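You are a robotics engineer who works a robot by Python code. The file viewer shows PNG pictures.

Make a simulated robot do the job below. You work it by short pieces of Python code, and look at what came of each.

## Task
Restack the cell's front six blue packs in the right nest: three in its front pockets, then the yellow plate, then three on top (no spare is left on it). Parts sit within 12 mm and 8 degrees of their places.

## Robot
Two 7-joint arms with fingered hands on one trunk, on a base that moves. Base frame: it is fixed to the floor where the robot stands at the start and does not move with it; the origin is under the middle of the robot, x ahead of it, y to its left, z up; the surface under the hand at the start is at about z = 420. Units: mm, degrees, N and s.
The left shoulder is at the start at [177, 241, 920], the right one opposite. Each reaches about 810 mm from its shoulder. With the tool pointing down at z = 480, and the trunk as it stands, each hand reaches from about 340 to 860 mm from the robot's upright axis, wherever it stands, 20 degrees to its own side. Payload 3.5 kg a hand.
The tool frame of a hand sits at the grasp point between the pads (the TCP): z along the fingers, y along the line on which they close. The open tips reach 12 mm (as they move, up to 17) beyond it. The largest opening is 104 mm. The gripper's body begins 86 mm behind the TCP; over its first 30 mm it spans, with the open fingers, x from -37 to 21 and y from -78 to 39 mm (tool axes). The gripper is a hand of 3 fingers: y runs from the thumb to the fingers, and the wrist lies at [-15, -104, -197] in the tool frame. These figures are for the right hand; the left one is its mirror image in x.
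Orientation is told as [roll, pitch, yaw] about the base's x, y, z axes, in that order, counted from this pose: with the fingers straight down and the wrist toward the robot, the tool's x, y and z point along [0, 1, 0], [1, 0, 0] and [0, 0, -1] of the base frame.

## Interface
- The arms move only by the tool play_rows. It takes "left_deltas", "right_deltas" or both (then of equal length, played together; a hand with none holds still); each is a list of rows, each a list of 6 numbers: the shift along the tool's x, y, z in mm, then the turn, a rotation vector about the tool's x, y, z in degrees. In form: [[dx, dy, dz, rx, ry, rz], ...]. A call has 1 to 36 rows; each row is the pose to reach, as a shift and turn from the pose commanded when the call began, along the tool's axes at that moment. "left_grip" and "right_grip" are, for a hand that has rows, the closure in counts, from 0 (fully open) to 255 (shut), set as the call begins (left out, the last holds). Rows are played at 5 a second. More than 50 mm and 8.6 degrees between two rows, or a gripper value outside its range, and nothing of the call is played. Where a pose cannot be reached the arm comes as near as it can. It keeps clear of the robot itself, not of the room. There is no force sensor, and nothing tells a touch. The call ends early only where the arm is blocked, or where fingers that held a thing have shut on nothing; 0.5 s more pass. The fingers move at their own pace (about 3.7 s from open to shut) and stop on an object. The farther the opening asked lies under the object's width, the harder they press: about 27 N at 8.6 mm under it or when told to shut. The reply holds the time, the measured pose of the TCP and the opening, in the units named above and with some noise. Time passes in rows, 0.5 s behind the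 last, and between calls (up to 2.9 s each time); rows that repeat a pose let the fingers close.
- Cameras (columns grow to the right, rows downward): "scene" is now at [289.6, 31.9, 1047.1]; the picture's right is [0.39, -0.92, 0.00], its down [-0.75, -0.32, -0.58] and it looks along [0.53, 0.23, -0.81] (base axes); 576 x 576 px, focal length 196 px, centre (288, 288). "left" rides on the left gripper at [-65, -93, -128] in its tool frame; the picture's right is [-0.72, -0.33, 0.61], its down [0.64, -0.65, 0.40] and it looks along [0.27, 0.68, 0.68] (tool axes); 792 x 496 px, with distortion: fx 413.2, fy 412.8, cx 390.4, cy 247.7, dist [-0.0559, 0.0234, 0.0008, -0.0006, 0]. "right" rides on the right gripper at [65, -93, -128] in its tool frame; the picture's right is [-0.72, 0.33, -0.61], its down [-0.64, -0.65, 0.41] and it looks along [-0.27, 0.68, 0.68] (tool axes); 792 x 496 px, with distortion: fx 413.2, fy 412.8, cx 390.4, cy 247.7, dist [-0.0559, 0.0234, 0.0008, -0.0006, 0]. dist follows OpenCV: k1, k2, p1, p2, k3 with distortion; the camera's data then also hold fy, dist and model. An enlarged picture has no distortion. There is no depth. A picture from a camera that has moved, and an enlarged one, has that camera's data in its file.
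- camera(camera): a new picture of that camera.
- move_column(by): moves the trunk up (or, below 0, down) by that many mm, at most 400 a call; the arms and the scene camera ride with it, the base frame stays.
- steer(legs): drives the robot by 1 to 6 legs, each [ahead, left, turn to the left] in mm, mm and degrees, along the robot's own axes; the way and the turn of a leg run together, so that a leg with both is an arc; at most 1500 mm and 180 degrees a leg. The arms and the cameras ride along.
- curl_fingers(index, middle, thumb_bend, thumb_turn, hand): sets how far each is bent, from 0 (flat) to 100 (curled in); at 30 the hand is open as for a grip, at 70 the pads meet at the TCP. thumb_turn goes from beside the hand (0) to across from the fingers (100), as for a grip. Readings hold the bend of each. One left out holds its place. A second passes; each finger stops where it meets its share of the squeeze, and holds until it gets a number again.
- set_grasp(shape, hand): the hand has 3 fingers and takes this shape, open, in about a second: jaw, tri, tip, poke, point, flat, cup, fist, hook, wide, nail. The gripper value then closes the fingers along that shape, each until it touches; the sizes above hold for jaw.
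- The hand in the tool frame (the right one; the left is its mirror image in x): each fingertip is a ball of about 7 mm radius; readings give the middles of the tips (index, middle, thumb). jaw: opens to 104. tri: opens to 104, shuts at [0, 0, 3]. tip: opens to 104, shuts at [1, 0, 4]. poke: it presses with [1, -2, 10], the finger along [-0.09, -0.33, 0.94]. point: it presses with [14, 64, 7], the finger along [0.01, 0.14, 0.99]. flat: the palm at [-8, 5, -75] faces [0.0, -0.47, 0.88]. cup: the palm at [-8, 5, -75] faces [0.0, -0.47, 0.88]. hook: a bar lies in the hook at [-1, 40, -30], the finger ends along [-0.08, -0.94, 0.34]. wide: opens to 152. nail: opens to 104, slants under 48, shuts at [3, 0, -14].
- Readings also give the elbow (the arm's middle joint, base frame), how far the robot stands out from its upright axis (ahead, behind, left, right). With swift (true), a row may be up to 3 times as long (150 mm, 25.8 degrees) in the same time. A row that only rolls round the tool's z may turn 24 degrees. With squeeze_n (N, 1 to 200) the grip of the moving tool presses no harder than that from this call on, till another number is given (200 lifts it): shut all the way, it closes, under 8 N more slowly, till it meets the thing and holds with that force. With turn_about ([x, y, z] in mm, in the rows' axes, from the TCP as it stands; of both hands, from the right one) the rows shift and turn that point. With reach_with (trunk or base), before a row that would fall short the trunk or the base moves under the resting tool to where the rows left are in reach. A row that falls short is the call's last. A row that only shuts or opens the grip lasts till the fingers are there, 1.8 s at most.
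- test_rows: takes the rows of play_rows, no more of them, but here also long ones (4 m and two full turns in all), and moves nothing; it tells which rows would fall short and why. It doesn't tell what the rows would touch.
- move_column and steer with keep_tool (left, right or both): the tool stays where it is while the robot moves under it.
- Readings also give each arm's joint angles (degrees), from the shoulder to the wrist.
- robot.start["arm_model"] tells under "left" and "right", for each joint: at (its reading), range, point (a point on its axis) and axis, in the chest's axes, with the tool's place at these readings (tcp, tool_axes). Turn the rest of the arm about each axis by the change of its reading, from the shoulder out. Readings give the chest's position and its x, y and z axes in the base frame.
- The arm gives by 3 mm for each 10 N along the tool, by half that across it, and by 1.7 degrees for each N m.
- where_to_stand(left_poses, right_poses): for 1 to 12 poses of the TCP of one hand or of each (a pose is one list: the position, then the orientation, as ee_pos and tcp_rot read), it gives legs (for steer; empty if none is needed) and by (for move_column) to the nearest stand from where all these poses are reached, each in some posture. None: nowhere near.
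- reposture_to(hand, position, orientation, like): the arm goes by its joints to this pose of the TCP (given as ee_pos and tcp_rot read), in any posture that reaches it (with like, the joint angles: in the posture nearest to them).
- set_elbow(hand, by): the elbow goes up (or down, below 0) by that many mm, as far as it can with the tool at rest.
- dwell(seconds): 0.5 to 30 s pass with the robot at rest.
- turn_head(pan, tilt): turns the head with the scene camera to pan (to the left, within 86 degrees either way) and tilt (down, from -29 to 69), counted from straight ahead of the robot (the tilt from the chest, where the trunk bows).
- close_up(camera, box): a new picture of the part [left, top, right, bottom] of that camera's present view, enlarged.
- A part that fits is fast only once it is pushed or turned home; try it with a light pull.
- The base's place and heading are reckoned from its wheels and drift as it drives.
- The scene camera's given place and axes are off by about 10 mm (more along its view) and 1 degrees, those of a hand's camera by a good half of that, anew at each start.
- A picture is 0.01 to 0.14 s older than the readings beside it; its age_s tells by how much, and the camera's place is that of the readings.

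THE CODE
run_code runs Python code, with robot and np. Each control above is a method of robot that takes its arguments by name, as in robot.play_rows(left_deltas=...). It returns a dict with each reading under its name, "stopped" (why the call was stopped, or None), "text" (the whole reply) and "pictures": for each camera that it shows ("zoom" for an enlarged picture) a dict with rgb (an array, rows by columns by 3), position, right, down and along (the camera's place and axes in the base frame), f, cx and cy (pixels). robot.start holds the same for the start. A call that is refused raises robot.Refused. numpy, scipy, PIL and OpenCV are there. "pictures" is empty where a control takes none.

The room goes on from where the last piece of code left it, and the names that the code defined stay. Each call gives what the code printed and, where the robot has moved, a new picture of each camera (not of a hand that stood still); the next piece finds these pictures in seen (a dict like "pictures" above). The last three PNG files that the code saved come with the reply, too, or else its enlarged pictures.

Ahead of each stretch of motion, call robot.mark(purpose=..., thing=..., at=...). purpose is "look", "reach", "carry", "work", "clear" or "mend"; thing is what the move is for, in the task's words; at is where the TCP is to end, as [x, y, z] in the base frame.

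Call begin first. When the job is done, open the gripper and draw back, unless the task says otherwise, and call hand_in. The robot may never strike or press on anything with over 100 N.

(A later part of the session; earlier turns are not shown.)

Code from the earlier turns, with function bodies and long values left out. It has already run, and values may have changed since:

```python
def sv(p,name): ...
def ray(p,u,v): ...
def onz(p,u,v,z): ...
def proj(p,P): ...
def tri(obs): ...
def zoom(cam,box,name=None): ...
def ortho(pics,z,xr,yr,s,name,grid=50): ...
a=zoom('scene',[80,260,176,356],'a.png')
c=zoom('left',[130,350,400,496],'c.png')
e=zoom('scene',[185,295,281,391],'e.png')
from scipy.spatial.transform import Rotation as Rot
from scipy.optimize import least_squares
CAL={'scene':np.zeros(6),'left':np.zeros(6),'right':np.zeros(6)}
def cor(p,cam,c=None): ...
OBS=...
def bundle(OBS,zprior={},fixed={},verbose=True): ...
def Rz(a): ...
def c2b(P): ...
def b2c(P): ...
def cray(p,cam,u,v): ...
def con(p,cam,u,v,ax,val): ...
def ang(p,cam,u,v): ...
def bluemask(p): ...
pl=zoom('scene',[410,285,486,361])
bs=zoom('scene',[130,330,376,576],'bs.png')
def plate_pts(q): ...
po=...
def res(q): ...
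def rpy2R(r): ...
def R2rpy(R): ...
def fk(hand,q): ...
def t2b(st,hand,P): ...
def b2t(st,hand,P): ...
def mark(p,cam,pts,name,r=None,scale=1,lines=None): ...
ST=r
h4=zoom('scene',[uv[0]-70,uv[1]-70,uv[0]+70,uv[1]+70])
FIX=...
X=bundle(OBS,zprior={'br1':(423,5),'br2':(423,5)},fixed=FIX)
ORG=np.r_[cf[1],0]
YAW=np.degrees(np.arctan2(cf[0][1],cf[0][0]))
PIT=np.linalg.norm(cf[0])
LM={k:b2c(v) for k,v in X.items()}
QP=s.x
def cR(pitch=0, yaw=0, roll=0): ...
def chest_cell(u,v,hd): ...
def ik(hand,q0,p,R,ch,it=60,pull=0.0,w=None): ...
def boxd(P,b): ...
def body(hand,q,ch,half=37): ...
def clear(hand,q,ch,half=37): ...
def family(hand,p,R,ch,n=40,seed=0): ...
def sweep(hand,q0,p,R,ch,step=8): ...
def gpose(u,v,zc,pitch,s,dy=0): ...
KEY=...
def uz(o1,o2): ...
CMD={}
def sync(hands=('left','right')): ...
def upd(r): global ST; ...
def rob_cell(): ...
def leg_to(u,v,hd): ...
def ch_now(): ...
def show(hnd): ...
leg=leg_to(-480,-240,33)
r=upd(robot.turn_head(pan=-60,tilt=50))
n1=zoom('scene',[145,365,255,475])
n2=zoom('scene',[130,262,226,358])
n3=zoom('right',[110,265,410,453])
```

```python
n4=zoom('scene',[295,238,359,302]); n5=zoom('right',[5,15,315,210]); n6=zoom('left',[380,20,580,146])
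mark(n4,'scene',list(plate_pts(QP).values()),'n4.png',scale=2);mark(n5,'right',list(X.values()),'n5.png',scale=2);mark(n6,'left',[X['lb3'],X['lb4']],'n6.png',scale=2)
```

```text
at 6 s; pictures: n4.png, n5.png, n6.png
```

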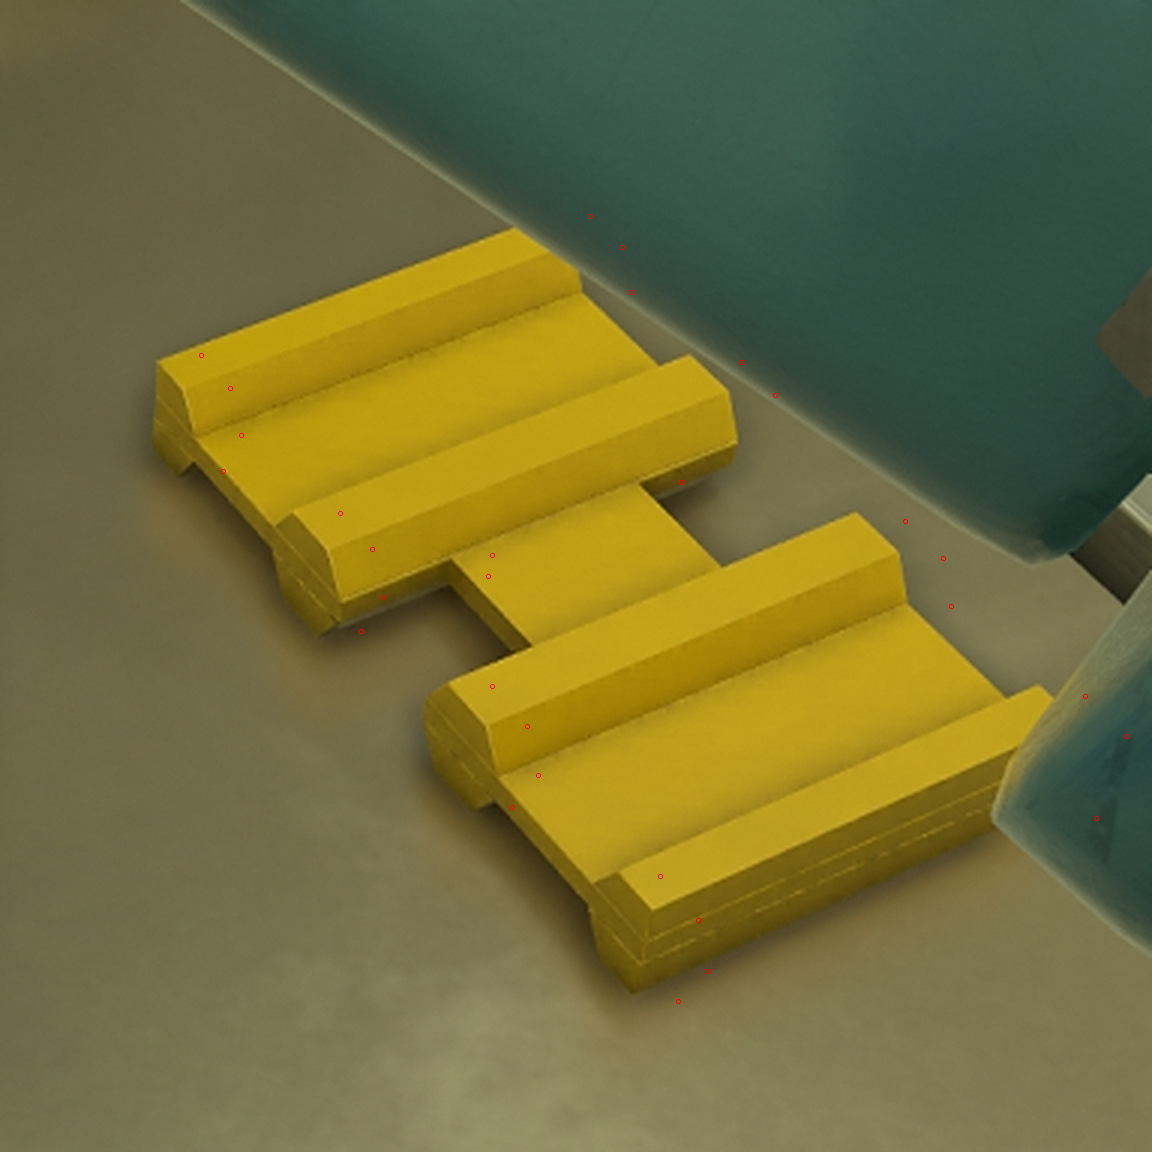

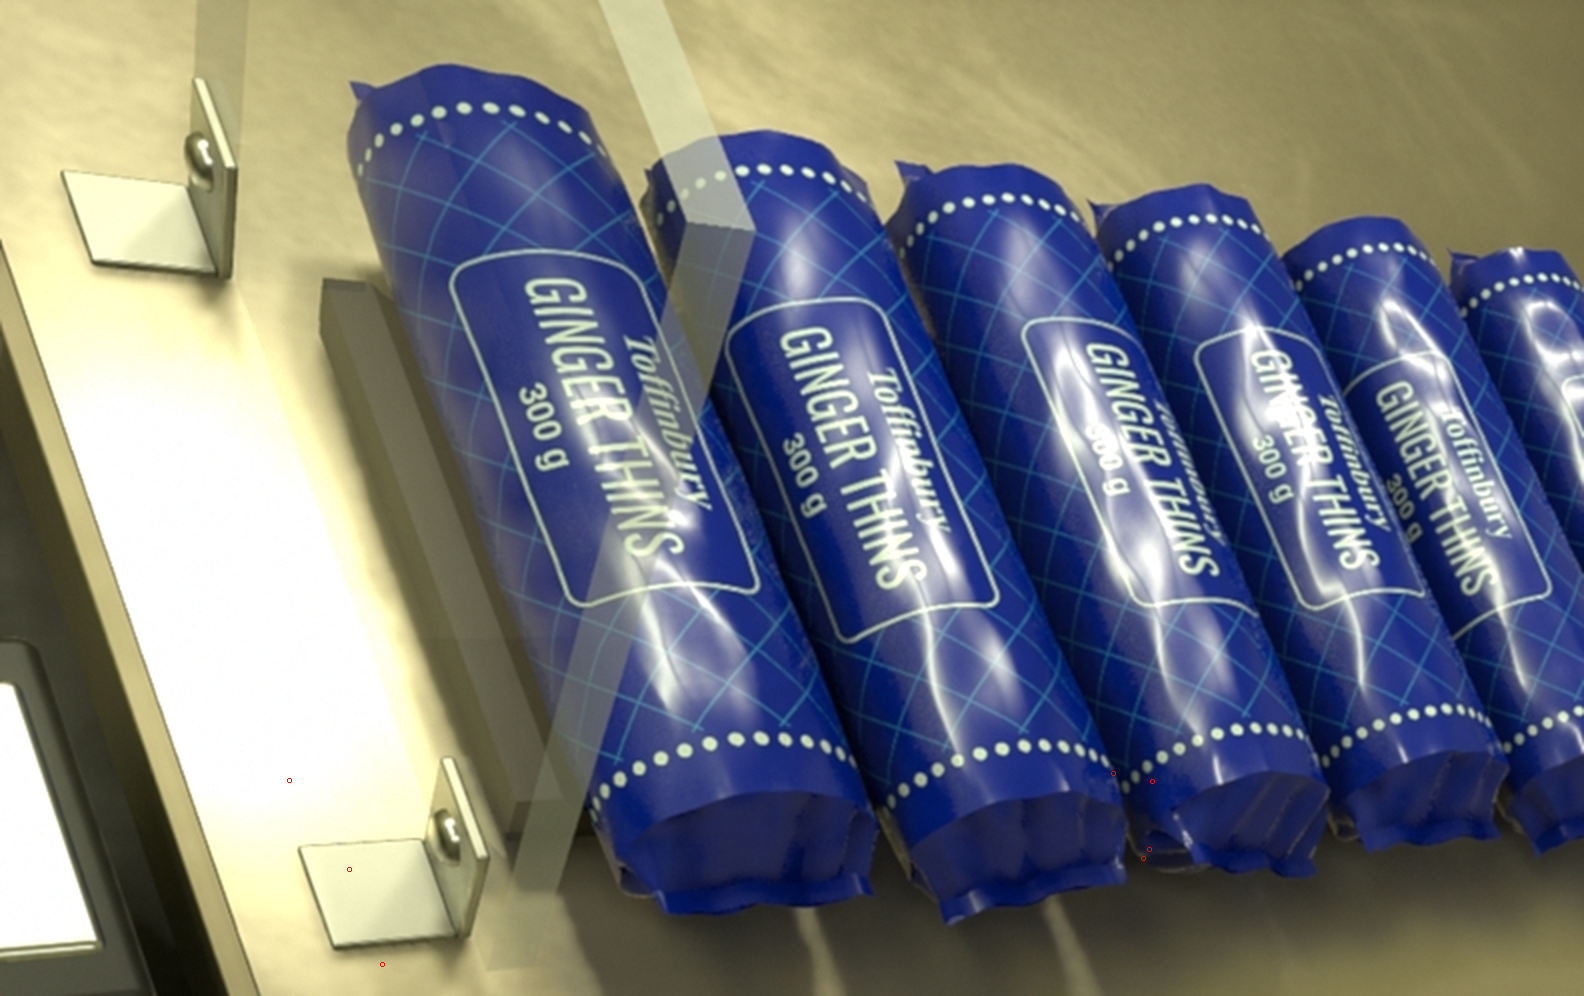

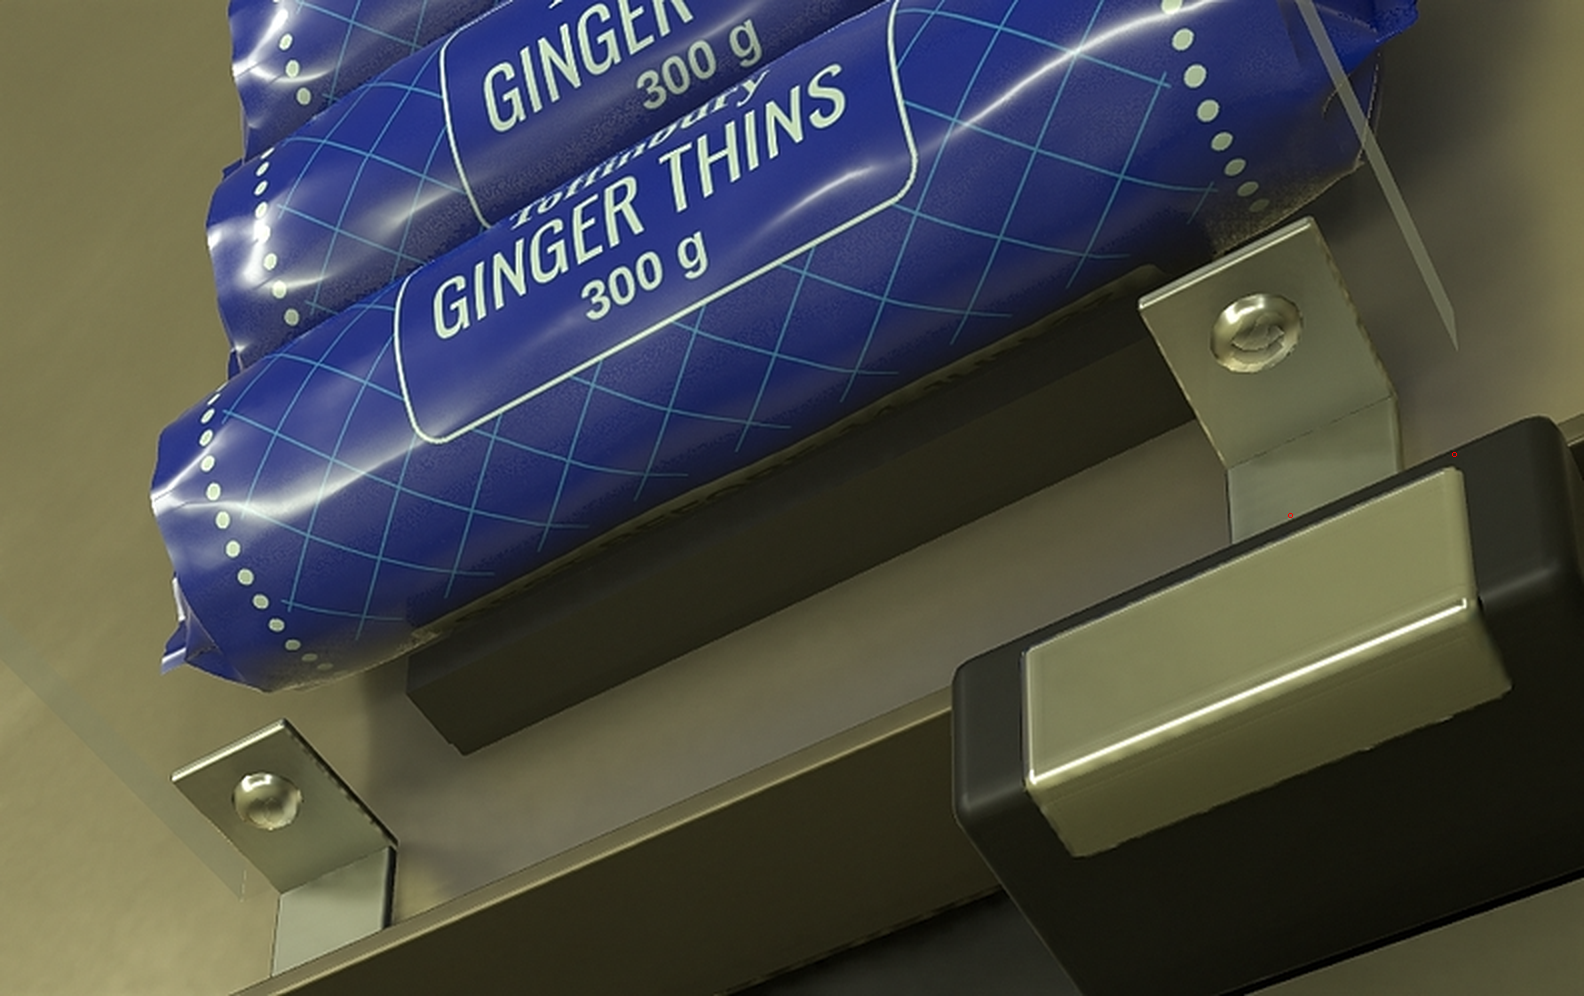

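```python
for n in OBS:
    for c_,p,u,v in OBS[n]: p['stand']=0
for p in (n1,n2,n3,n4,n5,n6): p['stand']=1
def addobs(cam,p,dct,sc=2):
    for k,(u,v) in dct.items(): OBS.setdefault(k,[]).append((cam,p,(u+.5)/sc-.5,(v+.5)/sc-.5))
addobs('scene',n1,{'d1':(570,412),'br1':(109,1070),'br2':(237,996),'n1L':(246,749),'br3':(950,583),'br4':(1051,524),'wTRf':(770,23),'wTRn':(784,77)})
addobs('scene',e,{'br3':(401,515),'br4':(453,533),'wTRf':(425,256),'wTRn':(414,286)},1)
addobs('scene',n2,{'d4':(689,980),'d5':(651,794),'d6':(617,626),'d7':(587,475),'d8':(559,338),'bb1':(119,291),'bb2':(207,264),'bb3':(723,97),'bb4':(797,71),'n9L':(287,314),'n9R':(753,158),'n8L':(301,460),'n7L':(317,613)})
addobs('right',n3,{'d1':(679,904),'d3':(1134,644),'d4':(1309,544),'d5':(1459,459),'br1':(100,572),'br2':(144,694),'wTLf':(693,61),'wTLn':(626,78)})
addobs('right',n5,{'lb3':(301,846),'lb4':(334,945),'lb1':(63,171),'lb2':(93,259),'wLf':(753,231),'wLn':(688,222)})
addobs('scene',a,{'lb1':(19,380),'lb2':(52,391)},1)
addobs('left',c,{'wLf':(324,173),'wLn':(331,219)},1); c['stand']=0
po2={'r4tfL':(157,361),'r4tnL':(183,389),'r3tfL':(294,510),'r3tnL':(327,547),'r3tfR':(690,355),'r3tnR':(727,390),'r2tfL':(448,683),'r2tnL':(486,723),'r2tfR':(856,512),'r2tnR':(897,551),'r1tfL':(617,871),'r1tnL':(652,909),'r1tfR':(1038,685),'r1bnL':(636,992),'r2bnL':(477,809),'r3bnL':(321,636),'r4bnL':(181,475),'r4mnL':(196,437),'r4mnR':(582,292),'r2mnL':(498,774),'r2mnR':(907,603),'r3mnL':(340,598),'nL':(451,556),'nR':(638,482),'nLl':(447,583),'r1mnL':(648,938)}
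addobs('scene',n4,po2)
addobs('scene',pl,{k:po[k] for k in po2 if k!='r1tfR'})
STANDS={0:np.r_[ORG[:2],YAW],1:np.r_[ORG[:2],YAW]}
def s2b(P,sp): 
    cs,sn=np.cos(np.radians(sp[2])),np.sin(np.radians(sp[2])); P=np.asarray(P,float)
    return np.stack([cs*P[...,0]-sn*P[...,1]+sp[0],sn*P[...,0]+cs*P[...,1]+sp[1],P[...,2]],-1)
def usestand(k):
    global ORG,YAW; ORG=np.r_[STANDS[k][:2],0]; YAW=STANDS[k][2]
def bundle2(showall=False,thr=2.0):
    global PIT
    names=list(OBS); cams=['scene','left','right']; sk=list(STANDS)
    for n in names:
        if n not in LM:
            A=np.zeros((3,3));b_=np.zeros(3)
            for c_,p,u,v in OBS[n]:
                usestand(p['stand']); o,dd=cray(p,c_,u,v); M=np.eye(3)-np.outer(dd,dd); A+=M;b_+=M@o
            LM[n]=np.linalg.solve(A,b_)
    groups={}
    for i,n in enumerate(names):
        for c_,p,u,v in OBS[n]: groups.setdefault(id(p),(c_,p,[],[])); groups[id(p)][2].append(i); groups[id(p)][3].append((u,v))
    di=[names.index(f'd{k}') for k in range(1,9)]; bi=[names.index(k) for k in ('br1','br2','br3','br4','lb1','lb2','lb3','lb4')]; ti=[names.index(k) for k in ('r1bnL','r2bnL','r3bnL','r4bnL','r1bnR')]
    ns=len(sk)
    def un(x): return {c_:x[6*k:6*k+6] for k,c_ in enumerate(cams)},{s_:x[18+3*k:21+3*k] for k,s_ in enumerate(sk)},x[18+3*ns],x[19+3*ns:].reshape(-1,3)
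    def res_(x):
        C,Sd,pit,Xs=un(x); r=[]
        for c_,p,ii,uv in groups.values(): r.append(((proj(cor(p,c_,C[c_]),s2b(Xs[ii],Sd[p['stand']]))-uv)/p['f']/0.0012).ravel())
        Dd=Xs[di]; r+= [(Dd[:,0]-pit*np.arange(8))/.1,Dd[:,1]/.1,(Dd[:,2]-Dd[:,2].mean())/.1,(Xs[bi,2]-Xs[bi,2].mean())/.4,(Xs[bi,0]-Xs[bi,0].mean())/.4,(Xs[ti,2]-Xs[bi,2].mean()+3)/1.0]
        for n,(P,sg) in FIX.items(): r.append((s2b(Xs[names.index(n)],Sd[0])-P)/sg)
        r+=[C['scene']/[6,6,10,.6,.6,.6],C['left']/[3.5,3.5,5,.35,.35,.35],C['right']/[3.5,3.5,5,.35,.35,.35]]
        return np.concatenate(r)
    x0=np.r_[np.concatenate([CAL[c_] for c_ in cams]),np.concatenate([STANDS[s_] for s_ in sk]),PIT,np.array([LM[n] for n in names]).ravel()]
    s=least_squares(res_,x0,loss='soft_l1',x_scale='jac',max_nfev=60); C,Sd,PIT,Xs=un(s.x); CAL.update(C); STANDS.update(Sd); LM.update(dict(zip(names,Xs)))
    print('cost',round(s.cost,1),len(s.fun),'pit',round(PIT,2),{c_:CAL[c_].round(2).tolist() for c_ in cams},{k:v.round(2).tolist() for k,v in STANDS.items()})
    for n in names:
        rs=[(proj(cor(p,c_),s2b(LM[n],STANDS[p['stand']]))-[u,v]).round(1).tolist() for c_,p,u,v in OBS[n]]
        if np.abs(rs).max()>thr: print('  !',n,rs)
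    if showall: print({n:LM[n].round(1).tolist() for n in names})
    usestand(sk[-1])
bundle2(True); print(rob_cell())
def oncyl(p,cam,u,v,uc,zc,Rr=29):
    o,dd=cray(p,cam,u,v); o2=o[[0,2]]-[uc,zc]; d2=dd[[0,2]]; A=d2@d2;B=2*o2@d2;C=o2@o2-Rr*Rr; t=(-B-np.sqrt(max(0,B*B-4*A*C)))/(2*A); return o+dd*t
for k,(pa,pb) in enumerate([((488,107),(735,739)),((764,168),(1004,749)),((990,199),(1232,735)),((1192,219),(1425,712)),((1366,249),(1577,717))]):
    A_=oncyl(n5,'right',pa[0]/2,pa[1]/2,k*PIT,LM['d1'][2]+28.5);B_=oncyl(n5,'right',pb[0]/2,pb[1]/2,k*PIT,LM['d1'][2]+28.5); print(k+1,A_.round(1),B_.round(1),round((A_[1]+B_[1])/2,1))
```

```text
cost 38.4 457 pit 67.06 {'scene': [5.07, 2.24, 12.65, 0.85, -0.43, 0.75], 'left': [-0.47, 0.26, 4.33, 0.33, -0.39, 0.26], 'right': [6.87, 0.56, 0.13, -0.03, 0.07, -0.61]} {0: [438.28, 264.55, 5.74], 1: [434.92, 271.03, 6.48]}
  ! wTLf [[4.2, 1.5], [-0.2, -0.6], [-1.7, 0.1], [-0.1, -1.9]]
  ! wTLn [[-0.6, 0.6], [0.1, 0.1], [-0.3, 2.1], [1.4, -0.9]]
  ! iPIP [[1.6, 1.2], [-2.4, -5.7], [0.2, 0.1]]
  ! rmtip [[-0.3, 0.4], [-0.0, -2.1]]
  ! r1bnR [[-0.8, 0.3], [3.0, 0.0]]
{'d1': [0.0, 0.0, 424.9], 'd2': [67.1, 0.0, 424.9], 'd3': [134.1, -0.0, 424.9], 'd4': [201.2, -0.0, 424.9], 'd5': [268.2, -0.0, 424.9], 'd6': [335.3, 0.0, 425.0], 'd7': [402.3, 0.0, 424.9], 'd8': [469.4, 0.0, 425.0], 'wTLf': [-45.6, 130.0, 679.4], 'wTLn': [-55.2, 129.8, 679.0], 'br1': [-83.0, 119.3, 421.5], 'br2': [-82.8, 92.3, 421.6], 'bb1': [524.1, 119.1, 459.3], 'bb2': [525.9, 92.8, 458.3], 'bb3': [525.9, -76.5, 457.8], 'bb4': [518.7, -104.1, 464.2], 'n9L': [510.3, 78.1, 439.2], 'n9R': [501.3, -79.1, 447.4], 'n8L': [436.3, 77.1, 441.6], 'n7L': [370.6, 77.4, 440.4], 'lb3': [-82.7, 365.6, 421.6], 'lb4': [-82.8, 338.7, 421.6], 'n1L': [-40.7, 77.9, 439.8], 'iPIP': [-44.5, 208.4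, 713.3], 'iDIP': [-36.5, 209.4, 690.8], 'tIP': [-141.3, 223.3, 697.4], 'itip': [-29.2, 216.4, 675.0], 'mtip': [-28.0, 233.8, 673.7], 'ritip': [96.1, -234.5, 828.9], 'rmtip': [96.3, -252.2, 827.1], 'r1tnR': [158.6, -675.2, 446.8], 'r1tfR': [171.9, -675.1, 446.5], 'r1bnR': [158.1, -674.3, 418.5], 'r2tnR': [222.2, -673.8, 447.9], 'br3': [-82.9, -76.8, 421.5], 'br4': [-82.9, -103.8, 421.6], 'wTRf': [-45.1, -114.3, 679.7], 'wTRn': [-54.2, -113.7, 676.8], 'lb1': [-82.8, 561.4, 421.5], 'lb2': [-82.8, 535.2, 421.6], 'wLf': [-46.5, 326.5, 679.9], 'wLn': [-56.0, 326.5, 679.9], 'r4tfL': [370.5, -553.9, 446.1], 'r4tnL': [354.9, -552.2, 449.3], 'r3tfL': [295.9, -547.2, 458.1], 'r3tnL': [278.9, -545.9, 460.5], 'r3tfR': [306.7, -674.2, 446.7], 'r3tnR': [285.6, -669.4, 453.0], 'r2tfL': [236.4, -553.0, 449.2], 'r2tnL': [218.5, -551.1, 453.1], 'r2tfR': [238.0, -673.1, 448.7], 'r1tfL': [168.6, -552.3, 450.9], 'r1tnL': [155.8, -552.3, 451.1], 'r1bnL': [157.5, -554.6, 418.6], 'r2bnL': [221.0, -554.3, 418.6], 'r3bnL': [288.8, -553.4, 418.6], 'r4bnL': [355.9, -553.0, 418.6], 'r4mnL': [350.1, -553.5, 436.4], 'r4mnR': [357.6, -679.4, 428.5], 'r2mnL': [209.0, -548.9, 446.0], 'r2mnR': [215.2, -673.4, 437.3], 'r3mnL': [270.8, -545.3, 450.9], 'nL': [273.9, -579.1, 446.8], 'nR': [281.7, -641.8, 437.2], 'nLl': [281.8, -585.8, 427.9], 'r1mnL': [148.8, -545.6, 452.3]}
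[-475.07906397 -240.2368795    32.51843738]
1 [ -3.1 543.3 482.3] [ -2.9 353.2 482.3] 448.2
2 [ 61.2 537.1 481.8] [ 61.5 347.3 481.9] 442.2
3 [125.5 538.9 481.1] [128.8 348.6 482. ] 443.7
4 [193.3 543.1 481.4] [197.6 353.7 482.2] 448.4
5 [259.  542.2 480.9] [257.9 350.6 480.5] 446.4
at 6 s; pictures: none, as the robot has not moved
```

```python
def ccmd(hnd): p,R=CMD[hnd]; return b2c(p),Rz(-YAW)@R
def dense(way,blend):
    # way: list of (p,R) in cell axes; rounded corners
    out=[]; n=len(way)
    def mix(A,B,t): return (A[0]*(1-t)+B[0]*t, A[1]@Rot.from_rotvec(Rot.from_matrix(A[1].T@B[1]).as_rotvec()*t).as_matrix())
    way=[(np.array(p,float),R) for p,R in way]; cur=way[0]
    if np.isscalar(blend): blend=[blend]*n
    for i in range(1,n):
        if i<n-1:
            bl=blend[i-1]
            A=mix(way[i],way[i-1],min(.5,bl/max(1e-6,np.linalg.norm(way[i][0]-way[i-1][0])))); B=mix(way[i],way[i+1],min(.5,bl/max(1e-6,np.linalg.norm(way[i][0]-way[i+1][0]))))
            out+=[mix(cur,A,t) for t in np.linspace(0,1,25)[:-1]]+[mix(mix(A,way[i],t),mix(way[i],B,t),t) for t in np.linspace(0,1,25)[:-1]]; cur=B
        else: out+=[mix(cur,way[i],t) for t in np.linspace(0,1,25)]
    return out,mix
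def plan(hnd,way,blend=60,vmax=38,wmax=6.5,v0=6,v1=5,acc=7,start=None):
    Dn,mix=dense([start or ccmd(hnd)]+list(way),blend)
    ds=[max(np.linalg.norm(B[0]-A[0]),np.degrees(Rot.from_matrix(A[1].T@B[1]).magnitude())*vmax/wmax,1e-6) for A,B in zip(Dn,Dn[1:])]; S=np.r_[0,np.cumsum(ds)]
    ss=np.linspace(0,S[-1],600); v=np.minimum(vmax,np.minimum(np.sqrt(v0**2/4+2*acc*ss),np.sqrt(v1**2/4+2*acc*.6*(S[-1]-ss))))
    T=np.r_[0,np.cumsum(np.diff(ss)/((v[1:]+v[:-1])/2))]; n=int(np.ceil(T[-1])); P=[]
    for s_ in np.interp(np.linspace(0,T[-1],n+1)[1:],T,ss):
        i=min(len(ds)-1,np.searchsorted(S,s_,side='right')-1); P.append(mix(Dn[i],Dn[i+1],min(1,(s_-S[i])/ds[i])))
    return P
def rows(hnd,P):
    p0,R0_=ccmd(hnd); return [np.r_[R0_.T@(p-p0),np.degrees(Rot.from_matrix(R0_.T@R).as_rotvec())].round(3).tolist() for p,R in P]
def sim(hnd,P,q=None,every=3,half=37):
    q=np.array(ST[hnd+'_joint angles'] if q is None else q,float); ch=ch_now(); mn={}
    for i,(p,R) in enumerate(P):
        q,er=ik(hnd,q,p,R,ch); cl,pts=clear(hnd,q,ch,half)
        for k,v in cl.items(): mn[k]=min(mn.get(k,1e9),round(v))
        if every and (i%every==0 or i==len(P)-1): print(i,p.round(),q.round(),'elb',pts[3].round(),'er',round(er,3),min(cl,key=cl.get),round(min(cl.values())))
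    print('min clearance',mn); return q
def test(hnd,P): print(robot.test_rows(**{hnd+'_deltas':rows(hnd,P[:36])})['text'])
def go(hnd,P,grip=None,**kw):
    while P:
        Q,P=P[:36],P[36:]; a_={hnd+'_deltas':rows(hnd,Q)}
        if grip is not None: a_[hnd+'_grip']=int(round(grip))
        r=upd(robot.play_rows(**a_,**kw)); CMD[hnd]=(c2b(Q[-1][0]),Rz(YAW)@Q[-1][1])
        if r['stopped']: print(r['text']); sync([hnd]); show(hnd); raise RuntimeError('stopped')
        extra=[l for l in r['text'].split('\n') if l.split(':')[0] not in robot.start]
        if extra: print('NOTE',extra)
    show(hnd); return r
def cnt(w): return 255*(1-w/104)
RP=cR(0,-90)
P=plan('right',[((110,-290,815),cR(0,-35)),((267,-613,690),RP),((267,-613,512),RP)],blend=[150,90],vmax=45,wmax=8)
print(len(P)); sim('right',P); test('right',P)
```

```text
29
0 [-74.  53. 832.] [ 136.    8.  -84.  116. -103.  101.  -73.] elb [  47. -208. 1025.] er 0.0 finger 136
3 [-46.   1. 830.] [ 137.   16.  -84.  124. -100.  106.  -64.] elb [  65. -245. 1026.] er 0.0 finger 138
6 [   9. -101.  825.] [137.  33. -85. 136. -94. 114. -51.] elb [  87. -332. 1017.] er 0.0 thumb 132
9 [  70. -217.  817.] [145.  56. -97. 142. -93. 115. -48.] elb [  70. -454. 1010.] er 0.0 thumb 168
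12 [ 130. -332.  794.] [ 163.   77. -123.  138. -103.  115.  -54.] elb [  18. -552.  976.] er 0.008 upper 158
15 [ 185. -445.  755.] [ 162.   94. -127.  124. -121.  115.  -65.] elb [ -24. -595.  910.] er 0.059 upper 115
18 [ 239. -555.  711.] [ 157.   96. -129.   99. -128.  108.  -69.] elb [ -32. -601.  900.] er 0.0 upper 109
21 [ 266. -611.  627.] [ 147.   87. -142.   78. -118.   86.  -61.] elb [  -3. -580.  918.] er 0.0 finger 92
24 [ 267. -613.  554.] [ 131.   77. -147.   70. -107.   69.  -53.] elb [  30. -547.  916.] er 0.0 finger 90
27 [ 267. -613.  516.] [ 120.   72. -147.   65. -101.   61.  -52.] elb [  46. -526.  903.] er 0.0 finger 90
28 [ 267. -613.  512.] [ 119.   71. -147.   64. -101.   60.  -51.] elb [  48. -523.  900.] er 0.0 finger 90
min clearance {'wrist': 206, 'fore': 113, 'upper': 108, 'cam': 235, 'cable': 262, 'flange': 177, 'palm': 115, 'thumb': 132, 'finger': 90}
right hand would fall short: row 14, 15, 16, 17, 18, 19, 20 (row 14: joint 1, 6 at its end (1 is at the shoulder); short by 20.0 mm and 3.0 degrees; another posture of the arm reaches the last pose; with reach_with the robot looks for a place from which the rows are in reach)
right fingertips at the last pose, as now bent (base frame): [[781.0, -365.0, 506.0], [765.0, -368.0, 505.0], [762.0, -249.0, 507.0]]
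at 6 s; pictures: scene
```

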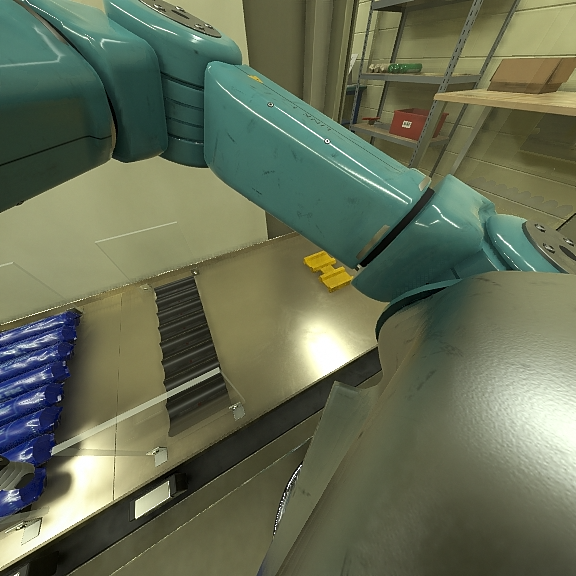

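```python
P=plan('right',[((170,-130,760),cR(0,-5)),((267,-590,590),cR(0,-86)),((267,-613,512),RP)],blend=[200,120],vmax=45,wmax=8)
print(len(P)); sim('right',P); test('right',P)
```

```text
28
0 [-72.  55. 831.] [ 136.    8.  -84.  116. -104.  100.  -74.] elb [  48. -208. 1024.] er 0.0 finger 135
3 [-27.  20. 818.] [ 135.   17.  -87.  121. -105.  102.  -71.] elb [  70. -247. 1014.] er 0.0 thumb 125
6 [ 61. -48. 792.] [ 132.   33.  -92.  125. -110.  102.  -71.] elb [  94. -329.  991.] er 0.0 thumb 119
9 [ 143. -142.  756.] [ 129.   51.  -97.  126. -116.  102.  -69.] elb [  92. -420.  962.] er 0.0 thumb 159
12 [ 193. -255.  714.] [ 125.   67. -102.  125. -123.  101.  -65.] elb [  64. -498.  936.] er 0.0 upper 212
15 [ 221. -374.  670.] [ 121.   81. -106.  119. -127.   98.  -61.] elb [  22. -555.  918.] er 0.0 upper 155
18 [ 246. -490.  627.] [ 117.   87. -109.  103. -126.   91.  -58.] elb [  -2. -579.  911.] er 0.0 upper 131
21 [ 263. -574.  585.] [ 112.   85. -113.   83. -121.   82.  -56.] elb [   5. -572.  905.] er 0.0 finger 128
24 [ 267. -606.  536.] [ 105.   79. -117.   69. -114.   72.  -54.] elb [  24. -552.  891.] er 0.0 finger 97
27 [ 267. -613.  512.] [ 101.   76. -118.   64. -111.   67.  -54.] elb [  32. -540.  880.] er 0.0 finger 90
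min clearance {'wrist': 207, 'fore': 136, 'upper': 131, 'cam': 213, 'cable': 250, 'flange': 177, 'palm': 115, 'thumb': 114, 'finger': 90}
every row is in reach
right fingertips at the last pose, as now bent (base frame): [[781.0, -365.0, 506.0], [765.0, -368.0, 505.0], [762.0, -249.0, 507.0]]
at 6 s; pictures: scene
```

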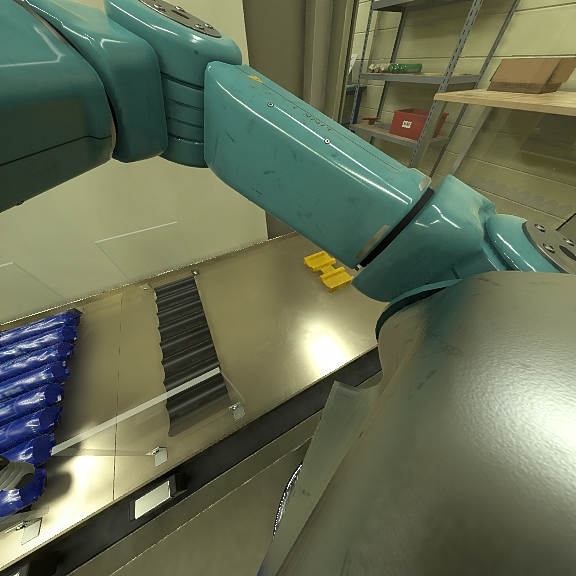

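```python
robot.mark(purpose='reach',thing='yellow plate',at=c2b([267,-613,439]).round().tolist())
go('right',P,grip=cnt(76))
q1=zoom('right',[130,240,450,441]); q1['stand']=1
PN=[k for k in LM if k[0]=='r' and k[1] in '1234']+['nL','nR','nLl']
mark(q1,'right',[c2b(LM[k]) for k in PN]+list(t2b(ST,'right',ST['right_fingertips'])),'q1.png',r=[.5]*len(PN)+[7,7,8],scale=2)
```

```text
NOTE ["right joints allow a turn about the tool's z of: [30.0, -80.0]"]
right t 12.3 cell [ 267.6 -614.   508.6] [  0.1   0.2 -89.9] err [ 0.6 -1.  -3.4] w 77.1 bend [41.0, 41.0, 40.0, 99.0]
  tips [[6.3, 44.4, 4.3], [-11.7, 44.7, 4.1], [0.4, -45.7, 3.2]] cell [[274.0, -658.3, 504.2], [256.0, -658.7, 504.3], [267.9, -568.2, 505.6]]
  q [101.4, 75.1, -120.0, 63.2, -109.9, 65.7, -53.6] elbow [  35. -537.  878.] clear {'wrist': 205, 'fore': 177, 'upper': 172, 'cam': 233, 'cable': 260, 'flange': 175, 'palm': 113, 'thumb': 177, 'finger': 79} chest [110.9, 77.3, 928.4]
at 12 s; pictures: scene, right, q1.png
```

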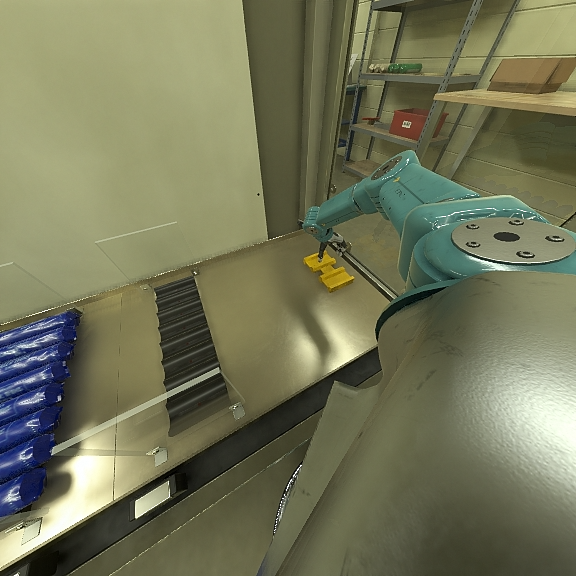

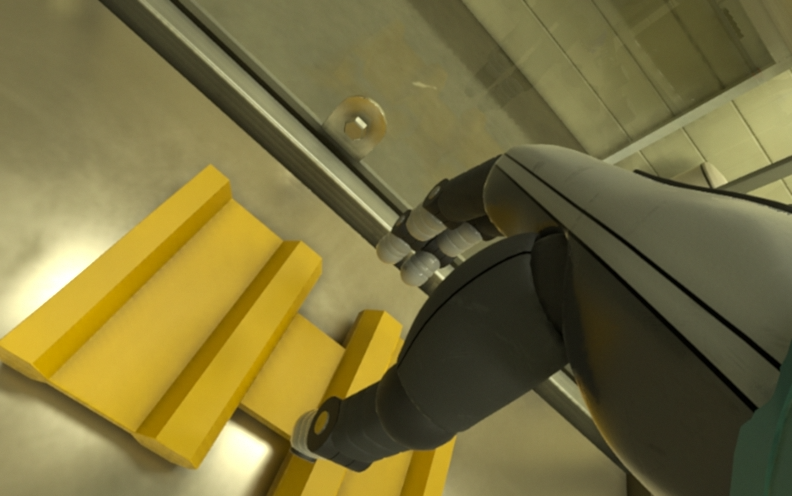

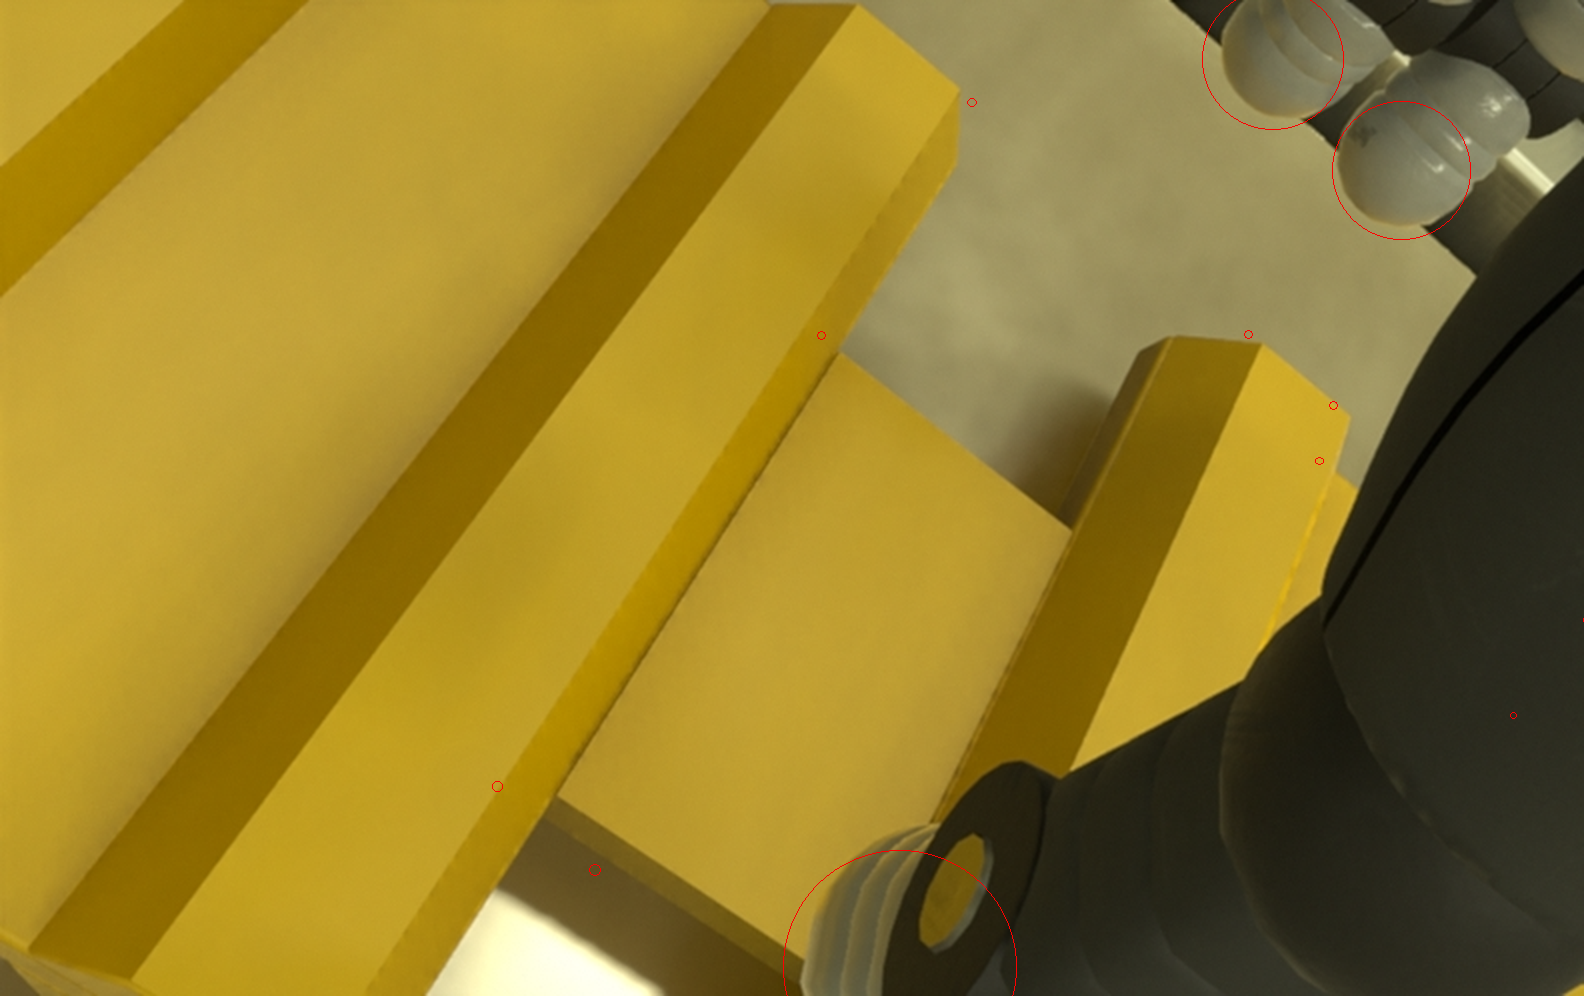

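```python
sync(['right']); STq=ST
q2=zoom('right',[0,330,260,494]); q2['stand']=1
q3=zoom('right',[170,150,430,314]); q3['stand']=1
mark(q2,'right',[c2b(LM[k]) for k in PN],'q2.png',scale=2)
mark(q3,'right',[c2b(LM[k]) for k in PN],'q3.png',scale=2)
q4=zoom('scene',[292,222,364,294]); q4['stand']=1
mark(q4,'scene',list(t2b(ST,'right',ST['right_fingertips'])),'q4.png',r=[7,7,8],scale=2)
```

```text
at 12 s; pictures: q2.png, q3.png, q4.png
```

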